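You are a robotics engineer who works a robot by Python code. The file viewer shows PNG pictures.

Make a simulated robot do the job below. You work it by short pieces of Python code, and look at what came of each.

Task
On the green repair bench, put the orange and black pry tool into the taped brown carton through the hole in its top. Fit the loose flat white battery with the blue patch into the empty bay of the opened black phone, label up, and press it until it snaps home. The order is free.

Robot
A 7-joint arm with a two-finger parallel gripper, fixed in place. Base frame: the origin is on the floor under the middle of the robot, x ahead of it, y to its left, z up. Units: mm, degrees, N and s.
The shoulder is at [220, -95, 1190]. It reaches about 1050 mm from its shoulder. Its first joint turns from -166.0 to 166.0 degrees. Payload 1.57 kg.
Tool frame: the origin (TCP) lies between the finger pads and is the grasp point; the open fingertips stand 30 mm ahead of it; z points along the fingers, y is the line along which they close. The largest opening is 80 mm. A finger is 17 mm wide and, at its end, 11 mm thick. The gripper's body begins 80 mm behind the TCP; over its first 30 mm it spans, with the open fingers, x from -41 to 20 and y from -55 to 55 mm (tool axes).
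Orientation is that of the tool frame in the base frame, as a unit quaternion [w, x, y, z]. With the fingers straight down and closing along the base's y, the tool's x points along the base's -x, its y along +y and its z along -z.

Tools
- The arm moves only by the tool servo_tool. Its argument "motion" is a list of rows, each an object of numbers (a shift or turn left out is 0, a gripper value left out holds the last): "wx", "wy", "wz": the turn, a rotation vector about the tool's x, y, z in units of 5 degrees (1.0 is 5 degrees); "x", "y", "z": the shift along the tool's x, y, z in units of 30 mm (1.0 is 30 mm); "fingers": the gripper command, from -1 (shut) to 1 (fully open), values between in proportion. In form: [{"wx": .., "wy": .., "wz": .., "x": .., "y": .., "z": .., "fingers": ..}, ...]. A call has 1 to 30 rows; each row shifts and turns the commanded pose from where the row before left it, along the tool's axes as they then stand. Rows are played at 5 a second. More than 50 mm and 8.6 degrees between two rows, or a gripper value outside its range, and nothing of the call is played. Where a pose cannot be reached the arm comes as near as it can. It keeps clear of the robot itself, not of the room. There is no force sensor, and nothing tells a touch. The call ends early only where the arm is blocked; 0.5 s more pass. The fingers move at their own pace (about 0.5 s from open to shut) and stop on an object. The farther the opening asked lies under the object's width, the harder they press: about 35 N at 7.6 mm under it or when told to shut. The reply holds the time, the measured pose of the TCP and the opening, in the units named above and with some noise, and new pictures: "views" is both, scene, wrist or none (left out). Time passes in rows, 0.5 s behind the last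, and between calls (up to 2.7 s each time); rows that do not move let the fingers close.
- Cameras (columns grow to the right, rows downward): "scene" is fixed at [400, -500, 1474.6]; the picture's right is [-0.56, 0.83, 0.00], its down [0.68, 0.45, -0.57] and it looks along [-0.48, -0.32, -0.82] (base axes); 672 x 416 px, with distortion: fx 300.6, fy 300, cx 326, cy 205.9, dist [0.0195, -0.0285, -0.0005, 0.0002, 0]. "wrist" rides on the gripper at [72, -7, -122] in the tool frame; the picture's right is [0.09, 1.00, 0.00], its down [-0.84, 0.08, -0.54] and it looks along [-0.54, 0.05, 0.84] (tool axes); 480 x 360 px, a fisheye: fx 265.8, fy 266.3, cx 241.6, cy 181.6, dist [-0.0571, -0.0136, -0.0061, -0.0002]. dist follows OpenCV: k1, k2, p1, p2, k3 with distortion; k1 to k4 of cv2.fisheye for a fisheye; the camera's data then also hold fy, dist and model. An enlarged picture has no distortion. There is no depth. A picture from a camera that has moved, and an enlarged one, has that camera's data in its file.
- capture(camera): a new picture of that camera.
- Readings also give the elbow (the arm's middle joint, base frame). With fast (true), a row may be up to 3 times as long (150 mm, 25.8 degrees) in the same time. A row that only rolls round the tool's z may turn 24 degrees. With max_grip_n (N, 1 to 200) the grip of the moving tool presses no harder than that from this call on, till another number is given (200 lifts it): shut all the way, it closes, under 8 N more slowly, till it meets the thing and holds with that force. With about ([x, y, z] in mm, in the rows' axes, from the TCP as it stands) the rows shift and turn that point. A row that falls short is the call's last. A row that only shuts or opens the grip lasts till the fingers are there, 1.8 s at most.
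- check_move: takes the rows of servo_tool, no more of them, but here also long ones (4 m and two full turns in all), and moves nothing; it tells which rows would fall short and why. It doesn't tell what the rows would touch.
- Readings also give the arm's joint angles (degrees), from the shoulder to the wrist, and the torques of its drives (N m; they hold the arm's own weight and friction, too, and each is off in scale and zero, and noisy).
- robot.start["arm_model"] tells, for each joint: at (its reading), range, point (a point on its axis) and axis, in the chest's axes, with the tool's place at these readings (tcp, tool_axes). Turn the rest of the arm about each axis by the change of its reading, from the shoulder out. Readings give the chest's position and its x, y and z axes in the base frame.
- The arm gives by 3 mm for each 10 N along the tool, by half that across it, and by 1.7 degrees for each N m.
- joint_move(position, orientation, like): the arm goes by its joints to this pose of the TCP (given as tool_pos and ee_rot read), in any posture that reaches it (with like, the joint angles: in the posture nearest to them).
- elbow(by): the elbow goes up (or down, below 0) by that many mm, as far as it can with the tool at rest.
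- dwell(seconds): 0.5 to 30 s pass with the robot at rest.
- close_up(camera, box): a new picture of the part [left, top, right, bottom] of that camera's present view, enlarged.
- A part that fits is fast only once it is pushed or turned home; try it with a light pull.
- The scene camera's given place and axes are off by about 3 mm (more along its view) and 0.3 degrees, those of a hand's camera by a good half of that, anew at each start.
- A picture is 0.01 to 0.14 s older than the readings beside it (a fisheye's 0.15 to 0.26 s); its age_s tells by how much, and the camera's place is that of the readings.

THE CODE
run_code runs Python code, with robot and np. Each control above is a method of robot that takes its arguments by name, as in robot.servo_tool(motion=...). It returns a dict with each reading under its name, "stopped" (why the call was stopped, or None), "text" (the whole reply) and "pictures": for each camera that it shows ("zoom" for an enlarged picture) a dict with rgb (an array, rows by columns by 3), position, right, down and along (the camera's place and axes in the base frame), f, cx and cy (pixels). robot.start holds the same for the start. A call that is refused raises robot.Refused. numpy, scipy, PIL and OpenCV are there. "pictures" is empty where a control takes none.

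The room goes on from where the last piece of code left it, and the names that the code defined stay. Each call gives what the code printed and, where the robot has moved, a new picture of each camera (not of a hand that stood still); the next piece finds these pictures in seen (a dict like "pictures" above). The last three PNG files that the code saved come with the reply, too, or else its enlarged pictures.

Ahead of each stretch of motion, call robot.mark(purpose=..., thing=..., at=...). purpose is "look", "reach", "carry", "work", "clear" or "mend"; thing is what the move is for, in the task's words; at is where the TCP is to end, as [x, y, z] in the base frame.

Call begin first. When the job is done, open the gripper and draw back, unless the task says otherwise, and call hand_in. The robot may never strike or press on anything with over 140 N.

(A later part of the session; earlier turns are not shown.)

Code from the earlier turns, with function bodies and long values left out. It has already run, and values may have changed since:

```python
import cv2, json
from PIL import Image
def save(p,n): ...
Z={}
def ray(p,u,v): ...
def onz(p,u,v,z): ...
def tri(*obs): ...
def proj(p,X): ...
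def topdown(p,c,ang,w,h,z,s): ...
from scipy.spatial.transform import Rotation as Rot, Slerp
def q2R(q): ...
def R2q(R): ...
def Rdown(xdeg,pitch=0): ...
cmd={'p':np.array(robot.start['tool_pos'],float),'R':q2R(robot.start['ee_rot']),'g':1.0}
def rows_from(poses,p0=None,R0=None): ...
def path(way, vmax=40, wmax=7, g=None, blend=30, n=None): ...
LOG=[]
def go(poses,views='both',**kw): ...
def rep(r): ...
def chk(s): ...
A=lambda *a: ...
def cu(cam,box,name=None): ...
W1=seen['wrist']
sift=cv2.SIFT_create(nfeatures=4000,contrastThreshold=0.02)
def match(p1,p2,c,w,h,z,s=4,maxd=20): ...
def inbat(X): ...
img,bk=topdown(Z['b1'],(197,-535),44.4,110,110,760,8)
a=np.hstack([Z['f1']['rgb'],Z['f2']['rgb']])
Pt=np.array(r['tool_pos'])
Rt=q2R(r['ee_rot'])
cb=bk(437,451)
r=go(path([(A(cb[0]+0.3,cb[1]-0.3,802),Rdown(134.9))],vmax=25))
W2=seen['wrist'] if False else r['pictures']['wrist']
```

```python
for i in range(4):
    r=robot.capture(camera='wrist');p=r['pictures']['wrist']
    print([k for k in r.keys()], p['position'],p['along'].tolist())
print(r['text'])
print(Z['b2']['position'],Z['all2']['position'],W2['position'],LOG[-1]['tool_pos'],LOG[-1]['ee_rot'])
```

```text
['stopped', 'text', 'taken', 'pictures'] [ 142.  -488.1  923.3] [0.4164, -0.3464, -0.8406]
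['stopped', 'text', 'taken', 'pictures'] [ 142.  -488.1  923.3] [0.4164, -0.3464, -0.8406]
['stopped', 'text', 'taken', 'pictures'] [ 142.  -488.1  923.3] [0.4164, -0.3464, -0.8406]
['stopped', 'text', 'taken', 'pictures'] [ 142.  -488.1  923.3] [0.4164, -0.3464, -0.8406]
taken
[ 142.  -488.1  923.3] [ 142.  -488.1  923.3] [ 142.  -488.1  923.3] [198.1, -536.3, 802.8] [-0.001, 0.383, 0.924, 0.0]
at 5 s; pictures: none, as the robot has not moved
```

```python
from scipy.optimize import least_squares
def refine(p1,p2,c,w,h,z,s=5,ang=45,maxd=15,nmax=400):
    # corner matches between two views, on rectified pictures: SIFT homography then LK
    i1,b1=topdown(p1,c,ang,w,h,z,s);i2,b2=topdown(p2,c,ang,w,h,z,s)
    g1,g2=[cv2.cvtColor(i,cv2.COLOR_RGB2GRAY) for i in (i1,i2)]
    k1,d1=sift.detectAndCompute(g1,None);k2,d2=sift.detectAndCompute(g2,None)
    out=[]
    for m,n in cv2.BFMatcher().knnMatch(d1,d2,k=2):
        if m.distance<0.7*n.distance and k1[m.queryIdx].size<14*s/2:
            X1=b1(*k1[m.queryIdx].pt);X2=b2(*k2[m.trainIdx].pt)
            if np.linalg.norm(X1-X2)<maxd: out.append((proj(p1,X1)[0],proj(p2,X2)[0]))
    return out[:nmax]
VIEW={'b':'S','ba':'S','a':'S','w1':'W0','wb':'W0','all1':'W1','b1':'W1','p1':'W1','all2':'W2','b2':'W2'}
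OBS=[]
for n1,n2 in (('all1','b'),('all1','a'),('all1','w1'),('b1','ba'),('b1','wb'),('wb','ba'),('b2','b1'),('all2','all1'),('b2','ba'),('b2','wb'),('all2','b'),('p1','b'),('w1','a')):
    M=refine(Z[n1],Z[n2],(210,-560),300,300,758,s=4)
    for a,b in M:
        X=onz(Z[n1],*a,760);d=X[:2]-A(197.7,-536.2);e1,e2=abs(d@A(0.707,0.707)),abs(d@A(-0.707,0.707))
        if e1<29 and e2<38: OBS.append((n1,a,n2,b,1))
        elif e1>37 or e2>50: OBS.append((n1,a,n2,b,0))
print(len(OBS))
def camdir(p,uv): return A((uv[0]-p['cx'])/p['f'],(uv[1]-p['cy'])/p['f'],1)
def camR(p): 
    U,_,Vt=np.linalg.svd(np.stack([p['right'],p['down'],p['along']],1));return U@Vt
def BA(OBS,planes,verbose=True):
    names=sorted({VIEW[o[0]] for o in OBS}|{VIEW[o[2]] for o in OBS});ix={n:i for i,n in enumerate(names)}
    base={VIEW[k]:(np.array(Z[k]['position'],float),camR(Z[k])) for k in VIEW if VIEW[k] in ix}
    I1=np.array([ix[VIEW[o[0]]] for o in OBS]);I2=np.array([ix[VIEW[o[2]]] for o in OBS]);L=np.array([o[4] for o in OBS])
    D1=np.array([camdir(Z[o[0]],o[1]) for o in OBS]);D2=np.array([camdir(Z[o[2]],o[3]) for o in OBS])
    npl=len(planes)
    def poses(x):
        Ps=[];Rs=[];m=x[npl:npl+6]
        for n in names:
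            v=x[npl+6+6*ix[n]:npl+12+6*ix[n]]+(m if n!='S' else 0);P,R=base[n]
            Ps.append(P+R@v[:3]);Rs.append(R@Rot.from_rotvec(v[3:],degrees=True).as_matrix())
        return np.array(Ps),np.array(Rs)
    def geo(x):
        Ps,Rs=poses(x);z=x[:npl][L]
        def hit(I,D):
            d=np.einsum('nij,nj->ni',Rs[I],D);return Ps[I]+d*((z-Ps[I][:,2])/d[:,2])[:,None]
        return (hit(I1,D1)-hit(I2,D2))[:,:2]
    sig=np.concatenate([[1.7]*3+[0.17]*3]+[([3,3,5]+[0.3]*3 if n=='S' else [0.5]*3+[0.1]*3) for n in names])
    x=np.concatenate([planes,np.zeros(6+6*len(names))]);w=np.ones(len(OBS))
    for it in range(8):
        sol=least_squares(lambda x:np.concatenate([(geo(x)*w[:,None]/0.3).ravel(),x[npl:]/sig]),x);x=sol.x
        e=np.linalg.norm(geo(x),axis=1);sc=max(0.25,3/2**it);w=1/np.sqrt(1+(e/sc)**2)*(e<4*sc)
    sd=np.sqrt(np.diag(np.linalg.inv(sol.jac.T@sol.jac)))
    if verbose:
        print('planes',x[:npl],sd[:npl],'inl',(e<0.5).sum(),'med',np.median(e),'mount',x[npl:npl+6])
        for n in names: print(n,x[npl+6+6*ix[n]:npl+12+6*ix[n]])
    Ps,Rs=poses(x)
    return x[:npl],{n:(Ps[ix[n]],Rs[ix[n]]) for n in names}
def fixed(k,C):
    p=dict(Z[k]);P,R=C[VIEW[k]];p.update(position=P,right=R[:,0],down=R[:,1],along=R[:,2]);return p
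pl,C=BA(OBS,[757,761.])
```

```text
2529
planes [759.27 763.55] [1.67 1.67] inl 2175 med 0.1515446122504181 mount [ 0.93 -0.2   0.22 -0.24  0.05  0.03]
S [-1.03 -1.82  0.47  0.03 -0.21 -0.05]
W0 [ 0.04 -0.12  0.14  0.03  0.08  0.01]
W1 [ 0.45 -0.61  1.13 -0.09 -0.14 -0.04]
W2 [-0.41  0.72 -1.25 -0.03  0.08  0.04]
at 5 s; pictures: none, as the robot has not moved
```

```python
zt,zb=pl
print(C['W2'][0],C['W2'][0][2]-zt)
p=fixed('b2',C)
img,bk=topdown(p,(197.7,-536.2),44.9,100,100,zb,9);Image.fromarray(img).save('a.png')
def locate(p,ref,c,w,h,z,s=4,mask=None,maxd=15,ang=45):
    # pose of picture p from matches on plane z against a picture with a trusted pose
    M=refine(ref,p,c,w,h,z,s=s,maxd=maxd,nmax=2000,ang=ang)
    X=np.array([onz(ref,*a,z) for a,b in M]);uv=np.array([b for a,b in M])
    if mask is not None:
        k=np.array([mask(x) for x in X]);X,uv=X[k],uv[k]
    P0,R0=np.array(p['position'],float),camR(p)
    def mk(v):
        R=R0@Rot.from_rotvec(v[3:],degrees=True).as_matrix();q=dict(p);q.update(position=P0+v[:3],right=R[:,0],down=R[:,1],along=R[:,2]);return q
    v=np.zeros(6);w=np.ones(len(X))
    for sc in (8,4,2,1,0.7,0.7):
        v=least_squares(lambda v:np.concatenate([((proj(mk(v),X)-uv)*w[:,None]).ravel()/0.5,v/A(5,5,5,.5,.5,.5)]),v).x
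        e=np.linalg.norm(proj(mk(v),X)-uv,axis=1);w=(e<3*sc)/np.sqrt(1+(e/sc)**2)
    print('locate n',len(X),'inl',(e<1).sum(),'shift',v,'cam',mk(v)['position'])
    return mk(v)
def offbat(X):
    d=X[:2]-A(197.7,-536.2);return abs(d@A(0.707,0.707))>37 or abs(d@A(-0.707,0.707))>50
REF2=fixed('all2',C);REF1=fixed('all1',C)
_=locate(Z['all2'],REF1,(200,-540),260,260,zt,mask=offbat)
```

```text
[ 142.24 -487.62  924.44] 165.17867175387892
locate n 402 inl 332 shift [ 0.23  0.35  1.07 -0.26  0.14  0.1 ] cam [ 142.23 -487.75  924.37]
at 5 s; pictures: a.png
```

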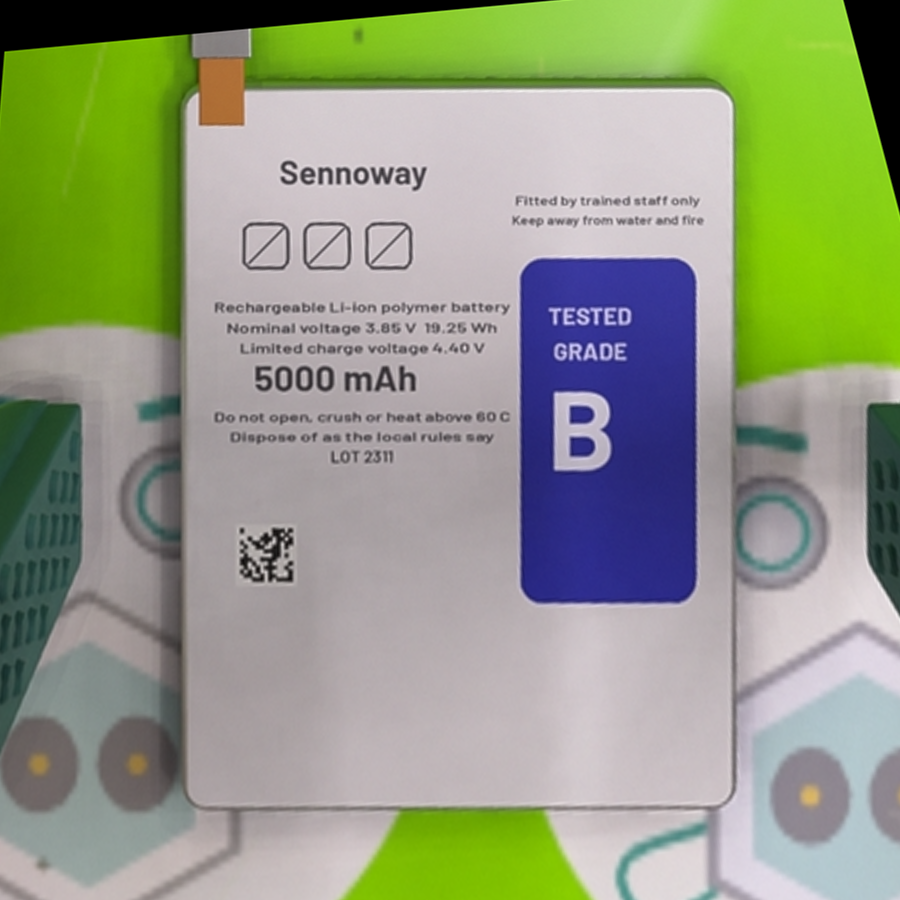

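```python
ey=A(np.cos(np.radians(44.9)),np.sin(np.radians(44.9)),0)
tg=cmd['p']-1.1*ey;tg[2]=787.5
r=go(path([(tg,Rdown(135.0))],vmax=5,g=0.78,n=4))
cu('wrist',[100,20,380,280],'all3');cu('wrist',[160,80,320,240],'b3')
P3=locate(Z['all3'],REF2,(200,-540),260,260,zt,mask=offbat)
print(Z['all3']['position'])
```

```text
t 6.3 stopped None pos [ 197.3 -536.   790.3] err [0.09 1.32 2.8 ] rot err [ 0.04  0.11 -0.03] gap 70.8
  q [-42.2, -77.5, -127.5, 121.5, -115.6, 60.5, 11.5] tau [-1.83, 23.79, 6.8, 2.38, -0.27, 0.15, -0.35] elbow [-77.7, -408.0, 1259.3]
locate n 498 inl 162 shift [  3.86 -13.05  10.06   3.94   2.82   1.31] cam [ 145.36 -502.95  920.46]
[ 141.5 -489.9  910.4]
at 6 s; pictures: scene, wrist, 041_zoom.png, 042_zoom.png
```

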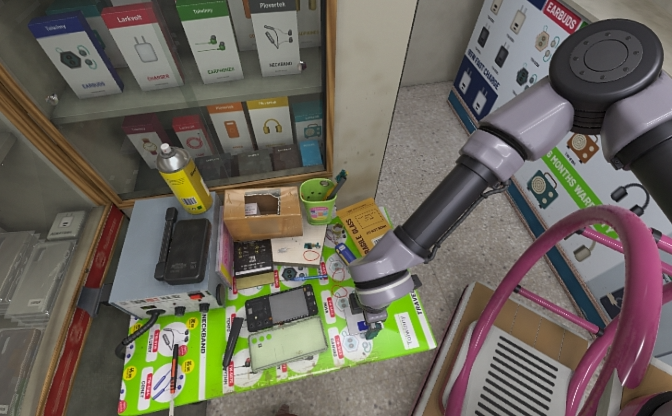

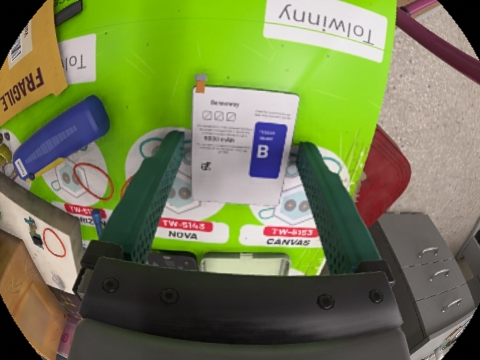

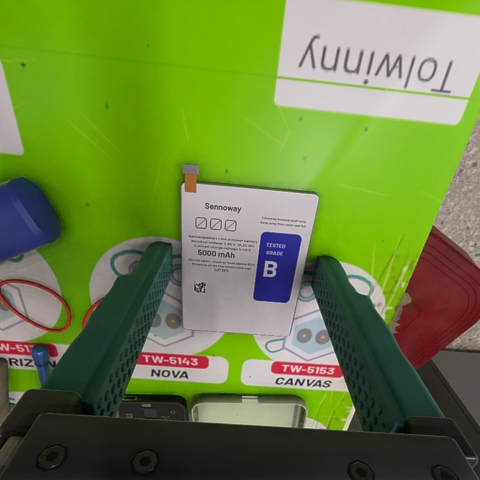

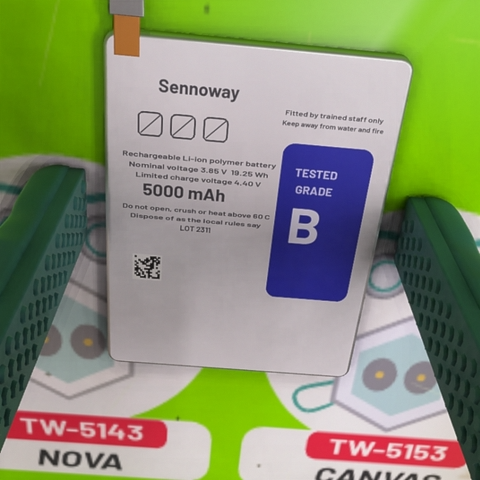

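```python
def nongrip(p,uv):
    d=camdir(p,uv);x,y=d[:2]
    if y>0.27+0.05*x: return False
    if y>-0.22 and (abs(x)>0.17+0.3*max(0,y)) and abs(x)<0.42+0.95*(y+0.2): return False
    return True
def locate(p,ref,c,w,h,z,s=4,mask=None,maxd=6,ang=45,refw=True):
    M=[(a,b) for a,b in refine(ref,p,c,w,h,z,s=s,maxd=maxd,nmax=2000,ang=ang) if nongrip(p,b) and (not refw or nongrip(ref,a))]
    X=np.array([onz(ref,*a,z) for a,b in M]);uv=np.array([b for a,b in M])
    if mask is not None:
        k=np.array([mask(x) for x in X]);X,uv=X[k],uv[k]
    P0,R0=np.array(p['position'],float),camR(p)
    def mk(v):
        R=R0@Rot.from_rotvec(v[3:],degrees=True).as_matrix();q=dict(p);q.update(position=P0+v[:3],right=R[:,0],down=R[:,1],along=R[:,2]);return q
    v=np.zeros(6);w=np.ones(len(X))
    for sc in (8,4,2,1,0.7,0.7):
        v=least_squares(lambda v:np.concatenate([((proj(mk(v),X)-uv)*w[:,None]).ravel()/0.5,v/A(5,5,5,.5,.5,.5)]),v).x
        e=np.linalg.norm(proj(mk(v),X)-uv,axis=1);w=(e<3*sc)/np.sqrt(1+(e/sc)**2)
    print('locate n',len(X),'inl',(e<1).sum(),'shift',v,'cam',mk(v)['position'])
    return mk(v)
P3=locate(Z['all3'],REF2,(200,-540),260,260,zt,mask=offbat)
P3b=locate(Z['all3'],REF1,(200,-540),260,260,zt,mask=offbat)
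print('camera over bench at touch',P3['position'][2]-zt)
def like(k,P):
    p=dict(Z[k]);p.update({a:P[a] for a in('position','right','down','along')});return p
img,bk=topdown(like('b3',P3),(197.7,-536.2),44.9,100,100,zt,9);Image.fromarray(img).save('a.png')
```

```text
locate n 177 inl 165 shift [ 0.1   1.93 -0.25 -0.28  0.15  0.01] cam [ 141.6  -487.97  910.15]
locate n 185 inl 164 shift [ 0.07  2.01 -0.42 -0.33  0.12  0.03] cam [ 141.57 -487.89  909.98]
camera over bench at touch 150.8850377208928
at 6 s; pictures: a.png
```

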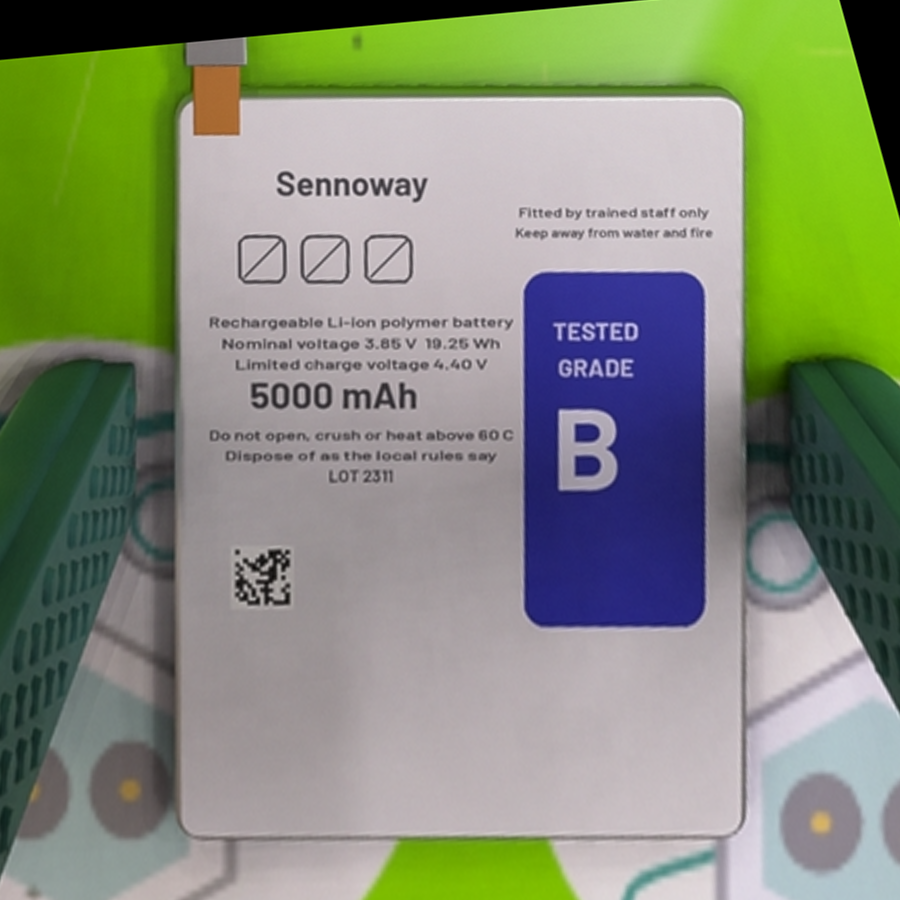

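```python
cu('wrist',[100,20,380,280],'all3b')
print(Z['all3b']['position'],Z['all3b']['age_s'],Z['all3']['age_s'])
P3=locate(Z['all3b'],REF2,(200,-540),260,260,zt,mask=offbat)
for r in LOG:
    print(r['tool_pos'],r['pictures']['wrist']['position'],r['pictures']['wrist']['age_s'])
am=robot.start['arm_model']
def fk(q,r=robot.start):
    T=np.eye(4)
    for a0,pt,ax,a in zip(am['at'],am['point'],am['axis'],q):
        R=Rot.from_rotvec(np.array(ax)/np.linalg.norm(ax)*np.radians(a-a0)).as_matrix();M=np.eye(4);M[:3,:3]=R;M[:3,3]=np.array(pt)-R@np.array(pt);T=T@M
    Cx=np.array(r['chest axes']).T
    return Cx@(T[:3,:3]@np.array(am['tcp'])+T[:3,3])+np.array(r['chest position']),Cx@T[:3,:3]@np.array(am['tool_axes']).T
def jac(q):
    p0=fk(q)[0];return np.stack([(fk(np.array(q)+np.eye(7)[i]*0.01)[0]-p0)/np.radians(0.01)/1000 for i in range(7)],1)
for r in LOG: print(fk(r['joint angles'],r)[0],r['chest position'],r['chest axes'])
print(jac(LOG[-1]['joint angles'])[2], np.array(LOG[-1]['joint torques'])-np.array(LOG[-2]['joint torques']))
```

```text
[ 141.5 -489.9  910.4] 0.226 0.226
locate n 202 inl 189 shift [ 0.05  1.88 -0.26 -0.28  0.18  0.02] cam [ 141.55 -488.02  910.14]
[196.3, -534.0, 860.2] [ 141.  -486.3  981.1] 0.209
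[198.1, -536.3, 802.8] [ 142.  -488.1  923.3] 0.223
[197.3, -536.0, 790.3] [ 141.5 -489.9  910.4] 0.226
[ 195.71 -534.74  862.17] [219.4, -3.1, 1190.1] [[1.0, 0.0, -0.0003], [0.0, 1.0, 0.0016], [0.0003, -0.0016, 1.0]]
[ 196.69 -535.88  803.8 ] [219.5, -3.1, 1190.1] [[1.0, 0.0, -0.0004], [0.0, 1.0, 0.0017], [0.0004, -0.0017, 1.0]]
[ 195.   -536.43  791.36] [219.4, -2.9, 1190.2] [[1.0, 0.0, -0.0004], [0.0, 1.0, 0.0015], [0.0004, -0.0015, 1.0]]
[ 0.    0.31  0.3   0.02 -0.    0.    0.  ] [-0.75 -1.66 -1.27 -0.89 -0.08  0.2  -0.01]
at 6 s; pictures: 044_zoom.png
```

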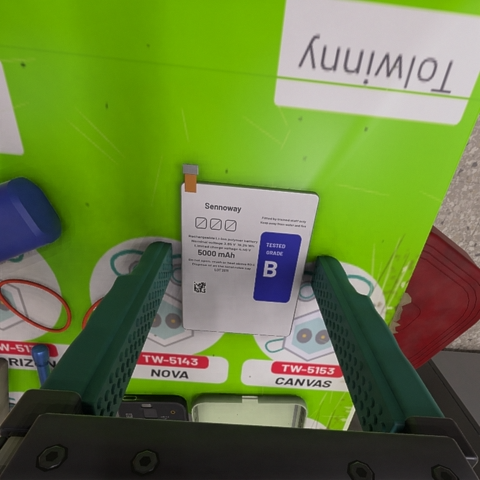

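```python
def fine(p,R,g=None,n=1,views='wrist',hold=1,**kw):
    ps=path([(p,R)],g=g,n=n);ps+= [ps[-1]]*hold
    return go(ps,views=views,**kw)
tg=cmd['p'].copy();tg[2]=792.0
r=fine(tg,cmd['R'])
cu('wrist',[100,20,380,280],'all4')
P4=locate(Z['all4'],REF2,(200,-540),260,260,zt,mask=offbat)
print('tips over bench',P4['position'][2]-zt-150.9)
```

```text
t 6.8 stopped None pos [ 196.8 -535.3  792.9] err [-0.41  2.02  0.9 ] rot err [ 0.04  0.11 -0.03] gap 71.1
  q [-42.1, -77.3, -127.3, 121.6, -115.2, 60.5, 11.3] tau [-1.25, 25.02, 8.17, 2.73, -0.02, 0.15, -0.39] elbow [-77.8, -405.6, 1264.9]
locate n 203 inl 190 shift [ 0.63  2.46 -2.38 -0.2  -0.04  0.02] cam [ 141.33 -488.14  910.12]
tips over bench -0.04678168049090914
at 7 s; pictures: scene, wrist, 046_zoom.png
```

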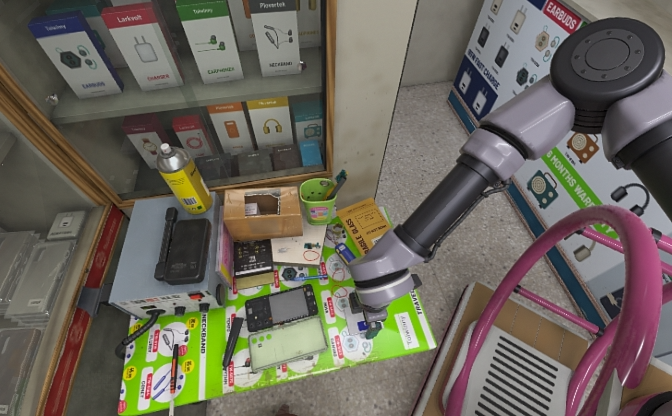

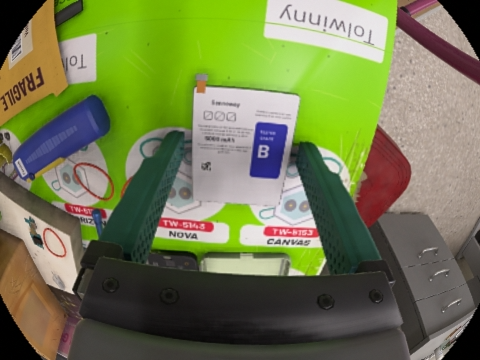

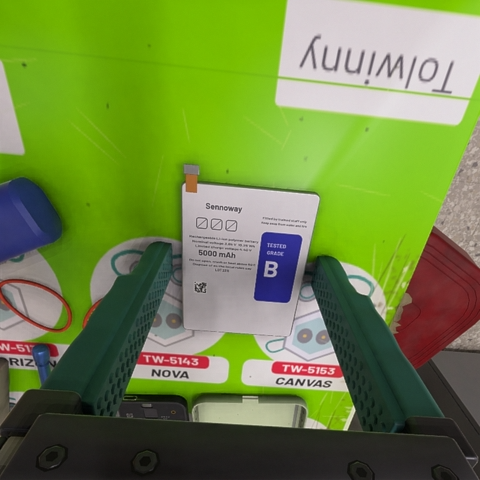

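```python
cu('wrist',[100,20,380,280],'all4b')
P4=locate(Z['all4b'],REF2,(200,-540),260,260,zt,mask=offbat)
print('tips over bench',P4['position'][2]-zt-150.9,Z['all4b']['position'],Z['all4b']['age_s'],Z['all4']['position'],Z['all4']['age_s'])
print(LOG[-1]['text'])
```

```text
locate n 199 inl 185 shift [ 0.59  2.45 -2.39 -0.21 -0.03  0.02] cam [ 141.29 -488.15  910.11]
tips over bench -0.05276023351942172 [ 140.7 -490.6  912.5] 0.227 [ 140.7 -490.6  912.5] 0.227
clock: 6.8
tool_pos: [196.8, -535.3, 792.9]
ee_rot: [-0.001, 0.383, 0.924, 0.0]
finger_gap: 71.1
joint angles: [-42.1, -77.3, -127.3, 121.6, -115.2, 60.5, 11.3]
joint torques: [-1.25, 25.02, 8.17, 2.73, -0.02, 0.15, -0.39]
elbow: [-77.8, -405.6, 1264.9]
joints allow a turn about the tool's z of: [160.0, -190.0]
chest position: [219.5, -3.1, 1190.1]
chest axes: [[1.0, 0.0, -0.0004], [0.0, 1.0, 0.0017], [0.0004, -0.0017, 1.0]]
at 7 s; pictures: 048_zoom.png
```

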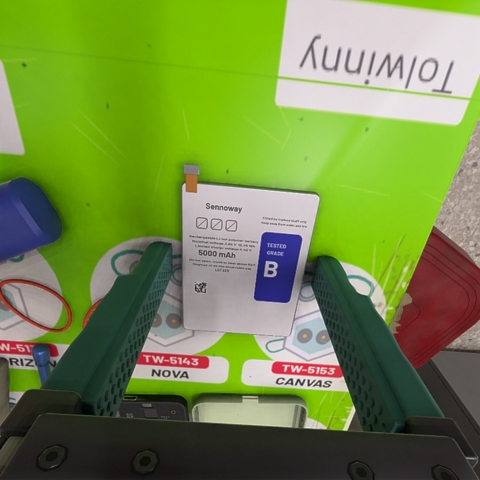

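```python
r=rep(robot.dwell(seconds=0.5))
cu('wrist',[100,20,380,280],'all4b')
P4=locate(Z['all4b'],REF2,(200,-540),260,260,zt,mask=offbat)
print('tips over bench',P4['position'][2]-zt-150.9,Z['all4b']['position'],Z['all4b']['age_s'])
```

```text
t 7.3 stopped None pos [ 196.9 -535.2  793. ] err [-0.31  2.12  1.  ] rot err [ 0.04  0.11 -0.03] gap 71.1
  q [-42.1, -77.3, -127.3, 121.6, -115.2, 60.5, 11.3] tau [-1.32, 24.71, 8.17, 3.04, -0.08, 0.05, -0.38] elbow [-77.8, -405.6, 1264.9]
locate n 199 inl 185 shift [ 0.25  2.51 -0.58 -0.22 -0.02  0.08] cam [ 140.95 -488.19  911.92]
tips over bench 1.752740389671402 [ 140.7 -490.7  912.5] 0.239
at 7 s; pictures: scene, wrist, 050_zoom.png
```

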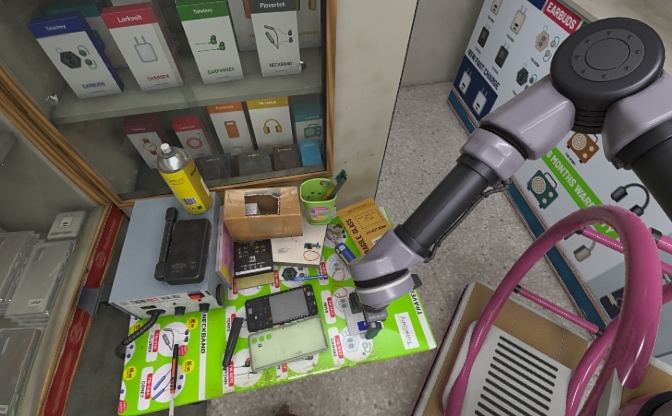

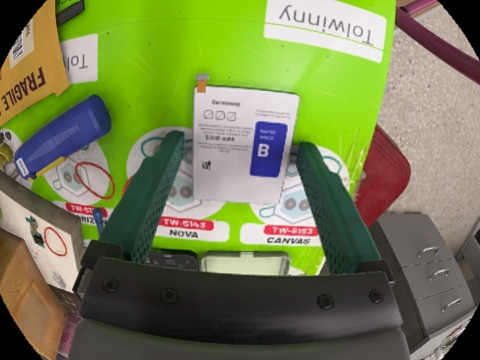

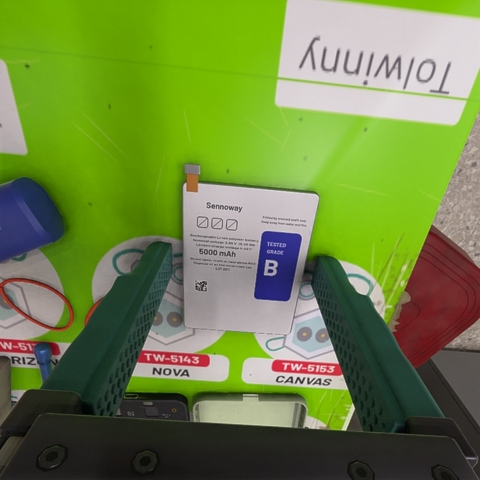

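```python
r=rep(robot.servo_tool(motion=[{'fingers':-1}],max_grip_n=15,views='none'))
r=rep(robot.dwell(seconds=0.5))
cu('wrist',[160,80,320,240],'b5');cu('wrist',[100,20,380,280],'all5')
P5=locate(Z['all5'],REF2,(200,-540),260,260,zt,mask=offbat)
print('tips over bench',P5['position'][2]-zt-150.9)
img,bk5=topdown(like('b5',P5),(197.7,-536.2),44.9,100,100,zb,9);Image.fromarray(img).save('a.png')
```

```text
t 8.6 stopped None pos [ 197.8 -535.8  792. ] err [0.59 1.52 0.  ] rot err [-0.04 -0.11  0.08] gap 61.6
  q [-41.9, -77.2, -127.2, 121.8, -115.3, 60.3, 11.4] tau [-1.41, 25.49, 7.64, 2.35, 0.03, 0.24, -0.38] elbow [-78.0, -404.1, 1262.4]
t 9.1 stopped None pos [ 197.6 -535.8  792. ] err [0.39 1.52 0.  ] rot err [-0.04 -0.11  0.08] gap 61.2
  q [-41.9, -77.2, -127.2, 121.8, -115.3, 60.3, 11.4] tau [-1.42, 25.29, 8.06, 2.96, -0.09, 0.13, -0.36] elbow [-78.0, -404.1, 1262.4]
locate n 191 inl 169 shift [ 0.84  1.2  -1.21 -0.32 -0.02 -0.  ] cam [ 140.84 -487.8   912.49]
tips over bench 2.327288368354033
at 9 s; pictures: scene, wrist, a.png
```

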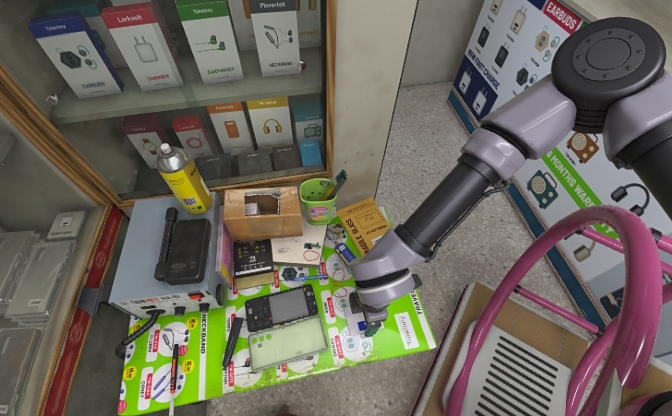

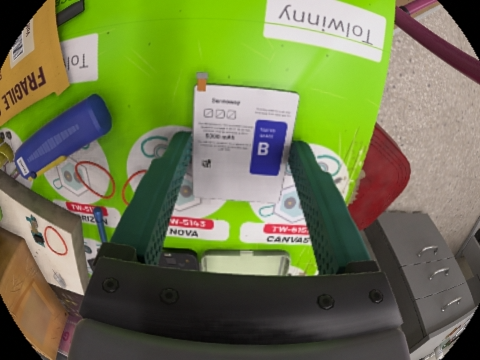

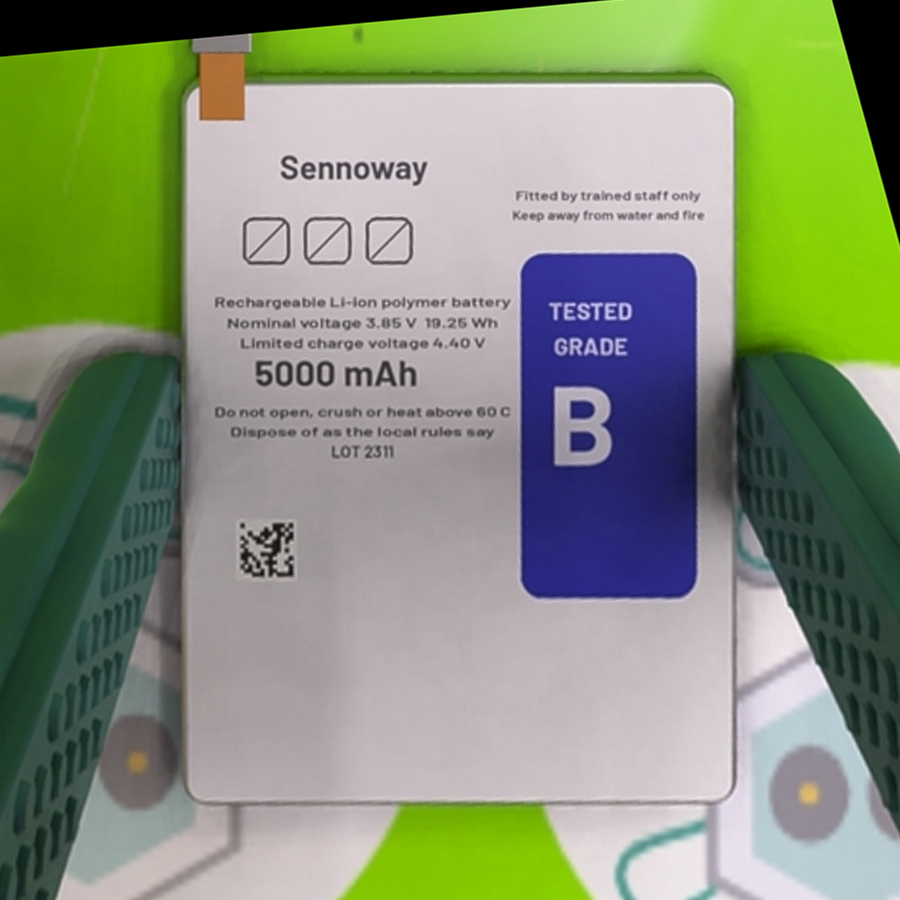

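```python
VIEW.update({'ph':'S','t':'S','c':'S','h':'S','st':'S','wc':'W0','w2':'W0','w3':'W0'})
cu('scene',[262,280,326,324],'ph2');VIEW['ph2']='S'
PH=fixed('ph',C);PH2=fixed('ph2',C);P1=fixed('p1',C)
M=refine(PH,P1,(255,-675),130,160,767,s=6,ang=48,maxd=8)
T=[tri((PH,*a),(P1,*b)) for a,b in M]
for X,e in T:
    d=X[:2]-A(271,-691.7);print(np.round([d@A(-0.747,0.665),d@A(0.665,0.747),X[2]-zt,e[0]],1),end=' ')
i1,bkp=topdown(PH,(271,-692),48.3,110,170,767,6);i2,_=topdown(P1,(271,-692),48.3,110,170,767,6)
Image.fromarray(np.hstack([i1,i2])).save('a.png')
```

```text
[-36.9 -42.8   1.    0.4] [  0.3 -38.2   7.4   0. ] [ 11.9 -34.9  12.    0.2] [  6.3 -37.1   6.8   0.1] [ 13.  -36.6   6.3   0.2] [48.  -6.6  5.   1.5] [45.9 -6.5  6.4  0. ] [45.9 -6.5  6.4  0. ] [49.4 -6.3  6.2  0. ] [46.9 -5.3  6.4  0. ] [48.2 -3.7  6.4  0. ] [46.3 -3.7  6.3  0. ] [95.8  9.2  0.2  0. ] [94.3  9.6  0.2  0. ] [85.8 11.3  0.1  0.1] [79.4 12.6  0.2  0. ] [79.4 12.6  0.2  0. ] [95.6 12.7  0.2  0. ] [93.5 13.   0.3  0. ] [93.5 13.   0.3  0. ] [83.1 13.7  0.3  0. ] [80.2 14.2  0.4  0. ] [95.1 14.8  0.2  0. ] [95.1 14.8  0.2  0. ] [46.2 16.5  6.4  0. ] [46.2 16.5  6.4  0. ] [85.8 15.9  0.3  0. ] [82.5 15.9  0.2  0. ] [82.5 15.9  0.2  0. ] [94.5 16.1  0.2  0. ] [94.5 16.1  0.2  0. ] [45.3 17.7  6.3  0.2] [79.4 16.3  0.2  0. ] [83.4 17.5  0.3  0. ] [77.  18.2  0.2  0. ] [45.5 20.2  6.6  0. ] [91.3 19.1  0.2  0. ] [94.3 19.2  0.2  0. ] [85.7 19.8  0.3  0.1] [91.3 20.8  0.3  0. ] [84.4 20.8  0.   0. ] [80.9 21.4  0.1  0. ] [93.6 21.6  0.2  0. ] [93.5 24.2  0.2  0. ] [51.2 25.7  7.3  0.3] [51.2 25.7  7.3  0.3] [85.5 24.4  0.3  0. ] [77.  24.6  0.3  0. ] [90.6 25.8  0.3  0. ] [82.9 26.3  0.2  0. ] [93.8 26.9  0.2  0. ] [91.5 27.   0.2  0. ] [91.5 27.   0.2  0. ] [91.5 27.   0.2  0. ] [37.8 28.4  6.6  0.1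] [81.3 27.8  0.1  0. ] [30.7 29.8  6.9  0.1] [76.2 28.8  0.3  0. ] [76.2 28.8  0.3  0. ] [88.5 29.1  0.2  0. ] [82.7 30.   0.3  0. ] [82.7 30.   0.3  0. ] [78.2 30.6  0.2  0. ] [78.2 30.6  0.2  0. ] [90.4 31.2  0.2  0. ] [85.1 32.1  0.3  0. ] [76.3 32.5  0.3  0. ] [78.5 32.8  0.2  0.1] [80.  33.1  0.2  0. ] [80.  33.1  0.2  0. ] [80.3 33.5  0.3  0. ] [80.3 33.5  0.3  0. ] [91.7 33.6  0.2  0. ] [82.3 33.7  0.3  0. ] [78.4 34.5  0.2  0. ] [89.8 34.6  0.3  0. ] [89.8 37.5  0.3  0. ] [-23.8  44.    1.1   0.1] [-24.9  45.1   1.3   0.1]
at 9 s; pictures: a.png
```

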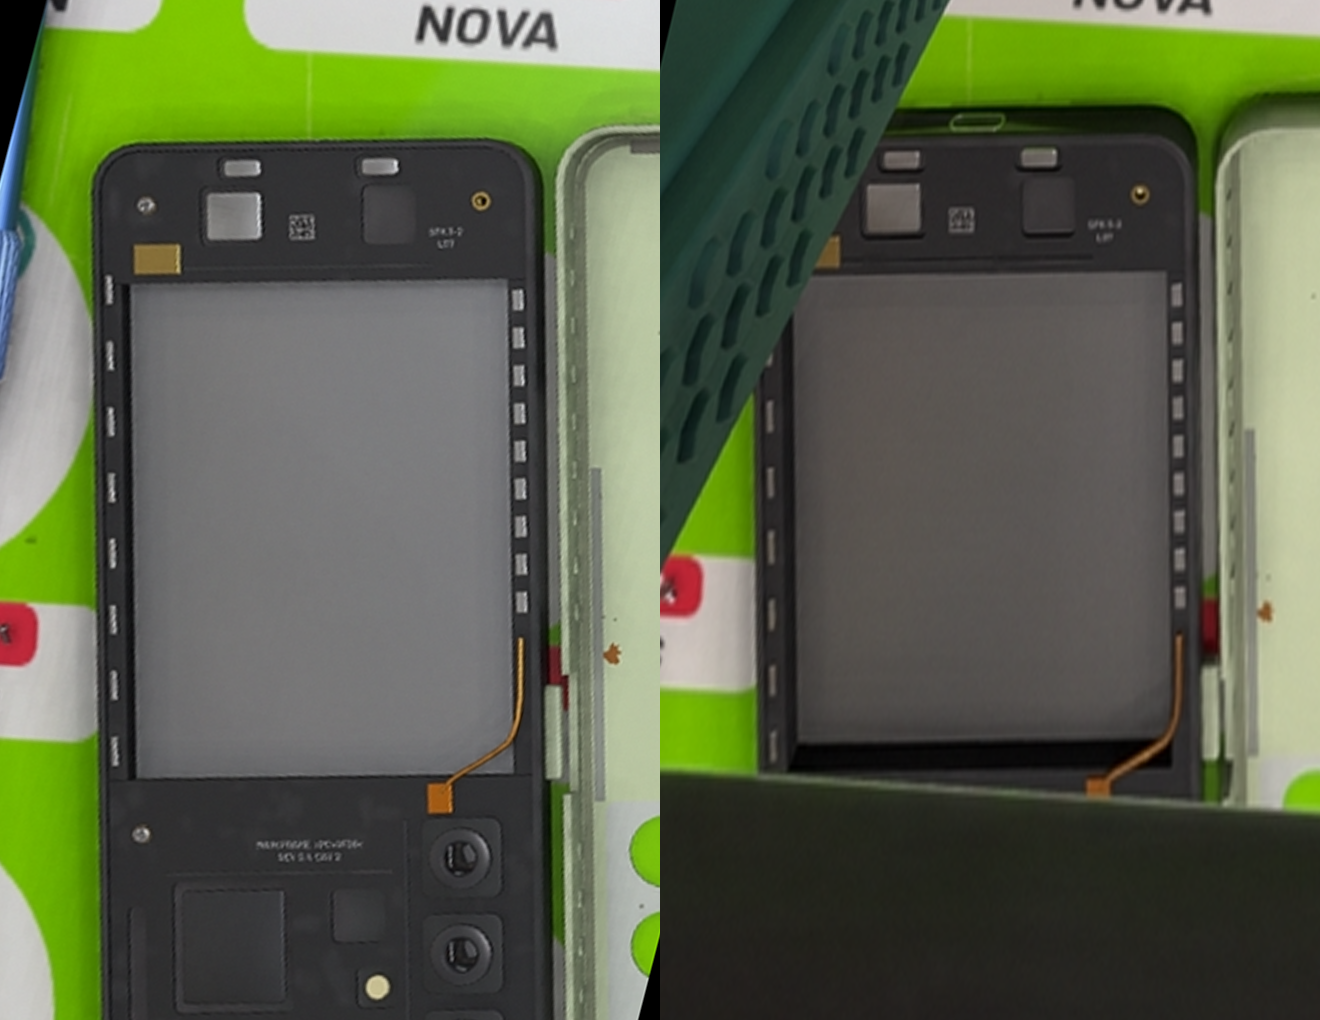

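```python
zp=zt+6.3
i1,bkp=topdown(PH2,(271,-692),48.6,100,110,zp,8);i2,_=topdown(P1,(271,-692),48.6,100,110,zp,8)
g=lambda i:(255*(i/255.)**0.55).astype(np.uint8)
Image.fromarray(np.hstack([g(i1),g(i2)])).save('a.png')
```

```text
at 9 s; pictures: a.png
```

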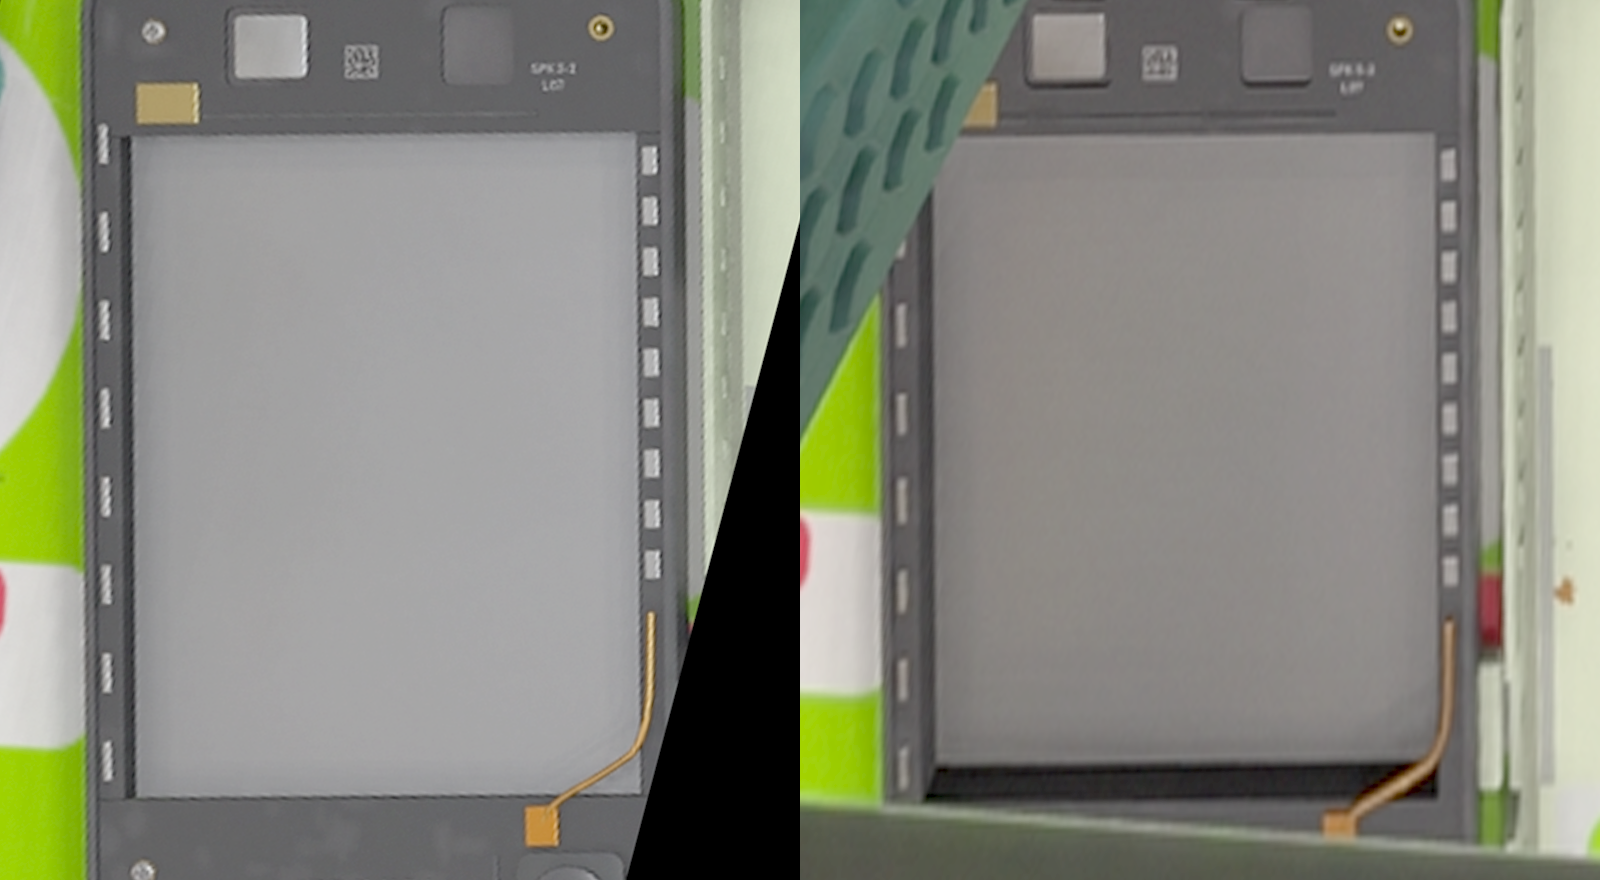

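```python
bat0=bk5(459.5,442.5);bay=bkp(380.5,465);print(bat0,bay)
BAYC=np.array([bkp(*uv) for uv in((120,136),(636,132),(641,793),(125,798))])
dR=Rot.from_euler('z',3.95,degrees=True).as_matrix()
tg=bay+dR@(cmd['p']-bat0);tg[2]=805.5;Rb=dR@cmd['R'];print(tg)
robot.mark(purpose='carry',thing='white battery',at=[float(tg[0]),float(tg[1]),796.])
p0=cmd['p'].copy()
r=go(path([(p0+A(0,0,38),cmd['R']),(tg+A(0,0,24),Rb),(tg,Rb)],vmax=22,blend=18),views='none')
r=rep(robot.dwell(seconds=0.5))
cu('wrist',[100,20,380,280],'all6');cu('wrist',[170,50,320,250],'b6')
```

```text
[ 197.86 -534.86  763.55] [ 271.73 -695.89  765.57]
[ 271.26 -698.39  805.5 ]
t 12.1 stopped None pos [ 270.5 -696.3  807. ] err [-0.76  2.09  1.5 ] rot err [-0.25 -0.03  0.09] gap 61.2
  q [-59.1, -79.2, -125.0, 93.7, -97.2, 64.1, -10.2] tau [-0.75, 30.0, 9.87, 0.25, -0.17, 0.01, -0.31] elbow [26.0, -483.8, 1249.3]
t 12.6 stopped None pos [ 270.7 -696.2  807.3] err [-0.56  2.19  1.8 ] rot err [-0.25 -0.03  0.09] gap 61.2
  q [-59.1, -79.2, -125.0, 93.8, -97.1, 64.1, -10.2] tau [-1.1, 30.25, 9.38, 0.54, -0.1, -0.02, -0.39] elbow [28.6, -483.2, 1249.2]
at 13 s; pictures: scene, wrist, 060_zoom.png, 061_zoom.png
```

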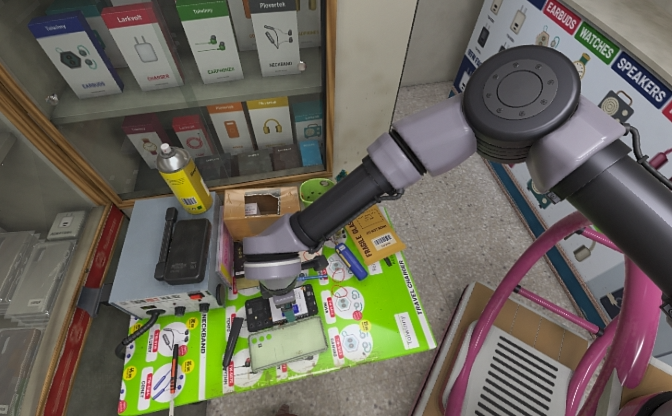

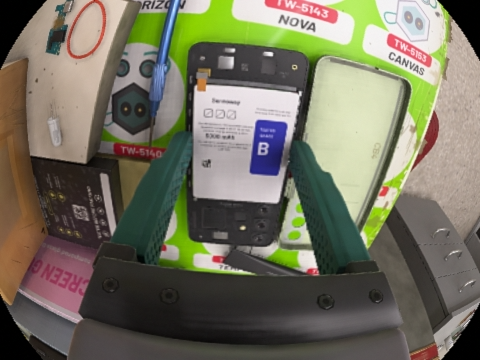

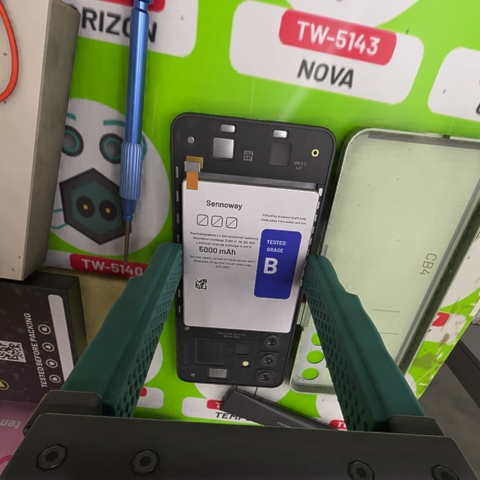

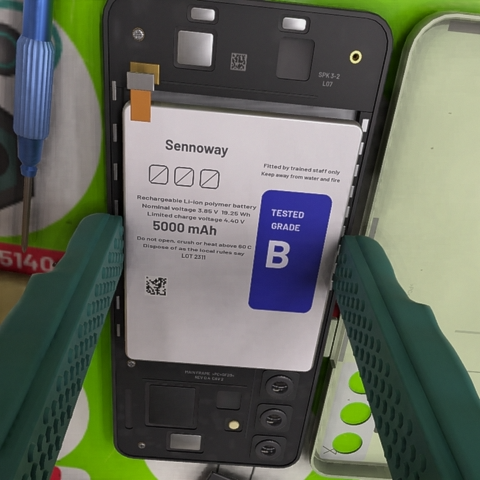

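```python
SB=fixed('b',C);SA=fixed('a',C);B5=like('b5',P5)
BATC=np.array([bk5(*uv) for uv in((181.5,81),(736,80),(737.5,804),(183.5,805))])
el=A(np.cos(np.radians(139)),np.sin(np.radians(139)),0);ew=A(np.cos(np.radians(49)),np.sin(np.radians(49)),0)
def pts(ref,p,c,w,h,z,s,mask,maxd=6,refw=False):
    M=[(a,b) for a,b in refine(ref,p,c,w,h,z,s=s,maxd=maxd,nmax=2000,ang=49) if (not refw or nongrip(ref,a))]
    return [(onz(ref,*a,z),camdir(p,b)[:2]) for a,b in M if mask(onz(ref,*a,z))]
def pnp(L,p,prior=(5,5,5,.5,.5,.5),tag=''):
    X=np.array([l[0] for l in L]);D=np.array([l[1] for l in L]);P0,R0=np.array(p['position'],float),camR(p)
    def res(v):
        R=R0@Rot.from_rotvec(v[3:],degrees=True).as_matrix();c=(X-P0-v[:3])@R;return (c[:,:2]/c[:,2:]-D)*160
    v=np.zeros(6);w=np.ones(len(X))
    for sc in (3,1.5,.7,.4,0.25,0.25):
        v=least_squares(lambda v:np.concatenate([(res(v)*w[:,None]).ravel()/0.2,v/np.array(prior)]),v).x
        e=np.linalg.norm(res(v),axis=1);w=(e<3*sc)/np.sqrt(1+(e/sc)**2)
    R=R0@Rot.from_rotvec(v[3:],degrees=True).as_matrix()
    print(tag,'n',len(X),'inl',(e<0.4).sum(),'v',v)
    q=dict(p);q.update(position=P0+v[:3],right=R[:,0],down=R[:,1],along=R[:,2]);return q
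def ontable(X):
    l,w=(X-bay)@el,(X-bay)@ew
    return (l>72 and -45<w<110) or (l<-110 and abs(w)<45) or (-95<w<-42 and -30<l<40 and False) or (w>125 and l>0 and w<140)
def onphone(X):
    l,w=(X-bay)@el,(X-bay)@ew
    return abs(w)<36 and (43<l<62 or (-98<l<-43 and w<10))
def state(kall,kb):
    L=pts(SB,Z[kall],bay,260,330,zt,4,ontable)+pts(REF1,Z[kall],bay,260,330,zt,4,ontable,refw=True)
    Lp=pts(PH,Z[kb],bay,100,220,zp,6,onphone)+pts(PH2,Z[kb],bay,100,220,zp,6,onphone)
    Pc=pnp(L+Lp*3,Z[kall],tag='cam (%d phone pts)'%len(Lp))
    # battery against the camera
    q=dict(Z[kb]);q.update({a:B5[a] for a in('position','right','down','along')})
    Lb=pts(B5,q,bat0,90,100,zb,7,lambda X:abs((X-bat0)@A(.707,.707,0))<30 and abs((X-bat0)@A(-.707,.707,0))<39)
    Pb=pnp(Lb,q,prior=(1,1,1,1,1,1),tag='bat')
    T=lambda X:(X-Pb['position'])@camR(Pb)@camR(Pc).T+Pc['position']
    Bc=T(BATC);d=Bc-BAYC
    for n,x in zip(('TL','TR','BR','BL'),d): print(n,'l %.2f w %.2f bottom over phone top %.2f'%(x@el,x@ew,x[2]-(zb-zt)))
    m=d.mean(0);ax=(Bc[0]+Bc[1]-Bc[2]-Bc[3]);ay=(BAYC[0]+BAYC[1]-BAYC[2]-BAYC[3])
    yaw=np.degrees(np.arctan2(ax[1],ax[0])-np.arctan2(ay[1],ay[0]))
    print('mean l %.2f w %.2f h %.2f yaw %.2f'%(m@el,m@ew,m[2]-(zb-zt),yaw))
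    return Pc,Bc,m,yaw
Pc,Bc,m,yaw=state('all6','b6')
i1,_=topdown(PH,bay,49,100,190,zp,5);i2,_=topdown(like('b6',Pc),bay,49,100,190,zp,5)
for i in (i1,i2):
    cv2.polylines(i,[np.array([[250+5*(X-bay)@ew,475-5*(X-bay)@el] for X in BAYC]).round().astype(np.int32)],True,(255,0,0),1)
Image.fromarray(np.hstack([g(i1),g(i2),g(i1//2+i2//2)])).save('a.png')
```

```text
cam (86 phone pts) n 351 inl 315 v [ 1.54  3.45 -1.29 -0.33 -0.02 -0.08]
bat n 442 inl 429 v [-0.05 -0.04  0.07 -0.01  0.03  0.01]
TL l -1.05 w 2.00 bottom over phone top 7.31
TR l -0.93 w -0.89 bottom over phone top 6.83
BR l 1.25 w -0.70 bottom over phone top 6.99
BL l 1.26 w 2.25 bottom over phone top 7.47
mean l 0.13 w 0.67 h 7.15 yaw 0.16
at 13 s; pictures: a.png
```

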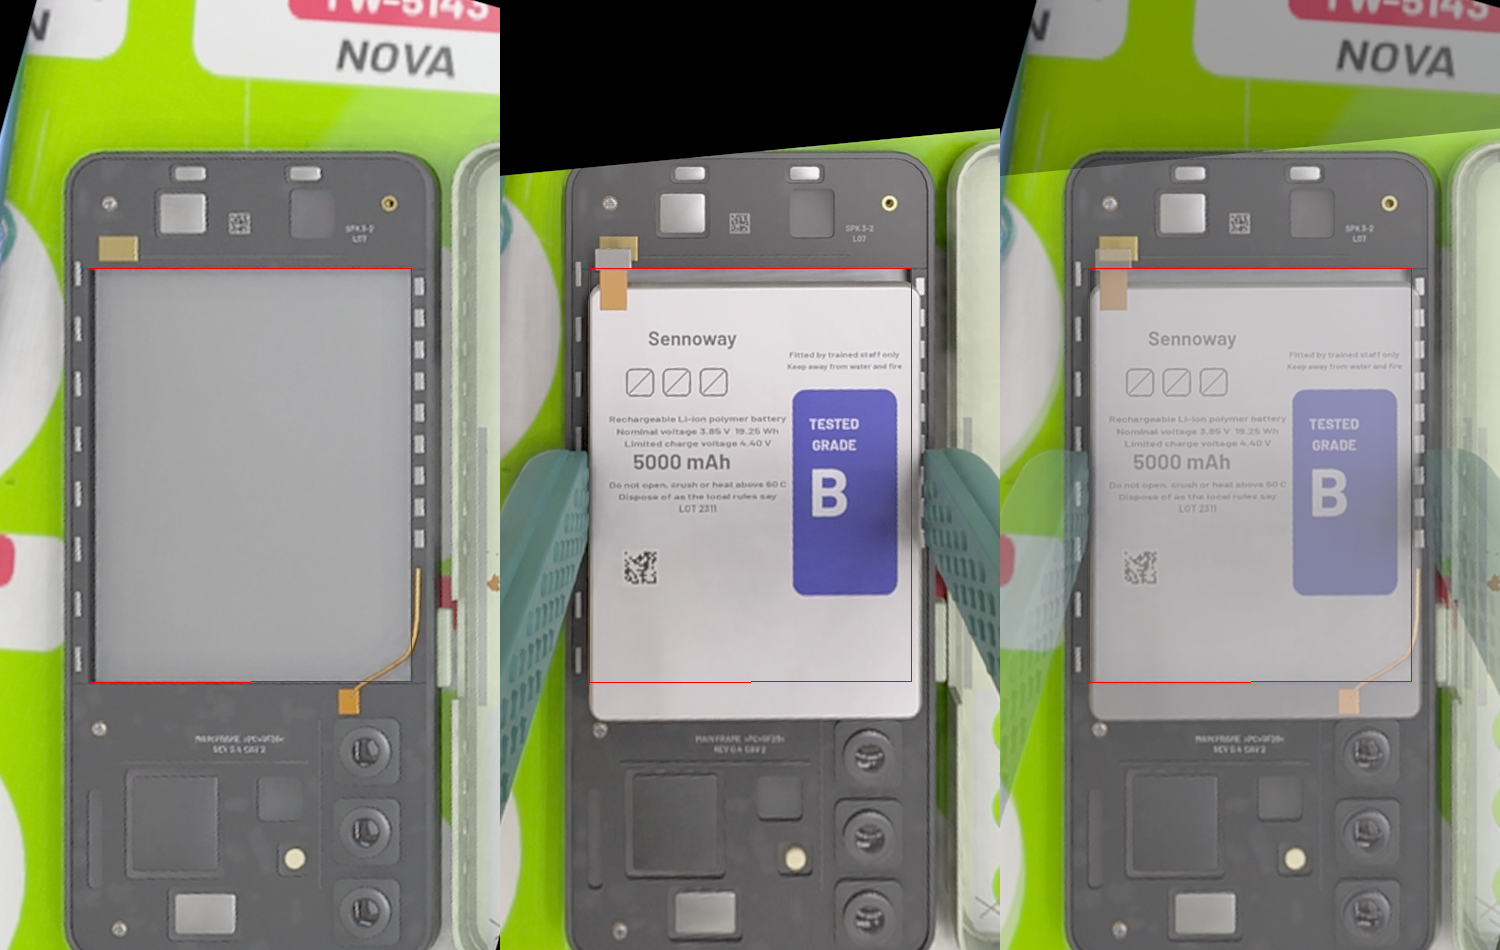

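```python
tg=cmd['p']-0.13*el-0.87*ew+A(0,0,-8.0)
R=Rot.from_rotvec(-0.4*el+A(0,0,-0.15),degrees=True).as_matrix()@cmd['R']
r=go(path([(cmd['p']-0.13*el-0.87*ew+A(0,0,-3.0),R),(tg,R)],n=5,blend=1,vmax=3),views='none')
r=rep(robot.dwell(seconds=0.5))
cu('wrist',[100,20,380,280],'all7');cu('wrist',[170,50,320,250],'b7')
Pc,Bc,m,yaw=state('all7','b7')
def show(kb,Pc):
    i2,_=topdown(like(kb,Pc),bay,49,100,120,zp,8)
    i3=i2.copy();cv2.polylines(i3,[np.array([[400+8*(X-bay)@ew,480-8*(X-bay)@el] for X in BAYC]).round().astype(np.int32)],True,(255,0,0),1)
    Image.fromarray(np.hstack([g(i2),g(i3)])).save('a.png')
show('b7',Pc)
```

```text
t 13.9 stopped None pos [ 270.9 -698.6  798.5] err [0.11 0.53 1.  ] rot err [-0.23  0.12 -0.13] gap 61.2
  q [-59.3, -80.1, -125.3, 92.8, -97.0, 63.8, -10.4] tau [-2.17, 29.57, 9.65, -0.34, -0.01, -0.12, -0.3] elbow [28.7, -484.1, 1242.3]
t 14.4 stopped None pos [ 271.4 -698.8  798.5] err [0.61 0.33 1.  ] rot err [-0.23  0.12 -0.13] gap 61.2
  q [-59.4, -80.1, -125.3, 92.8, -97.0, 63.8, -10.4] tau [-1.14, 30.66, 9.33, 0.23, -0.02, 0.02, -0.48] elbow [31.2, -486.0, 1243.8]
cam (78 phone pts) n 308 inl 300 v [ 1.26  2.11 -1.91 -0.37  0.01 -0.11]
bat n 446 inl 430 v [-0.    0.02  0.05 -0.01  0.01 -0.  ]
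TL l -1.56 w 1.24 bottom over phone top -1.21
TR l -1.77 w -1.65 bottom over phone top -1.20
BR l 0.41 w -1.88 bottom over phone top -1.07
BL l 0.75 w 1.07 bottom over phone top -1.09
mean l -0.54 w -0.30 h -1.14 yaw -0.15
at 14 s; pictures: scene, wrist, a.png
```

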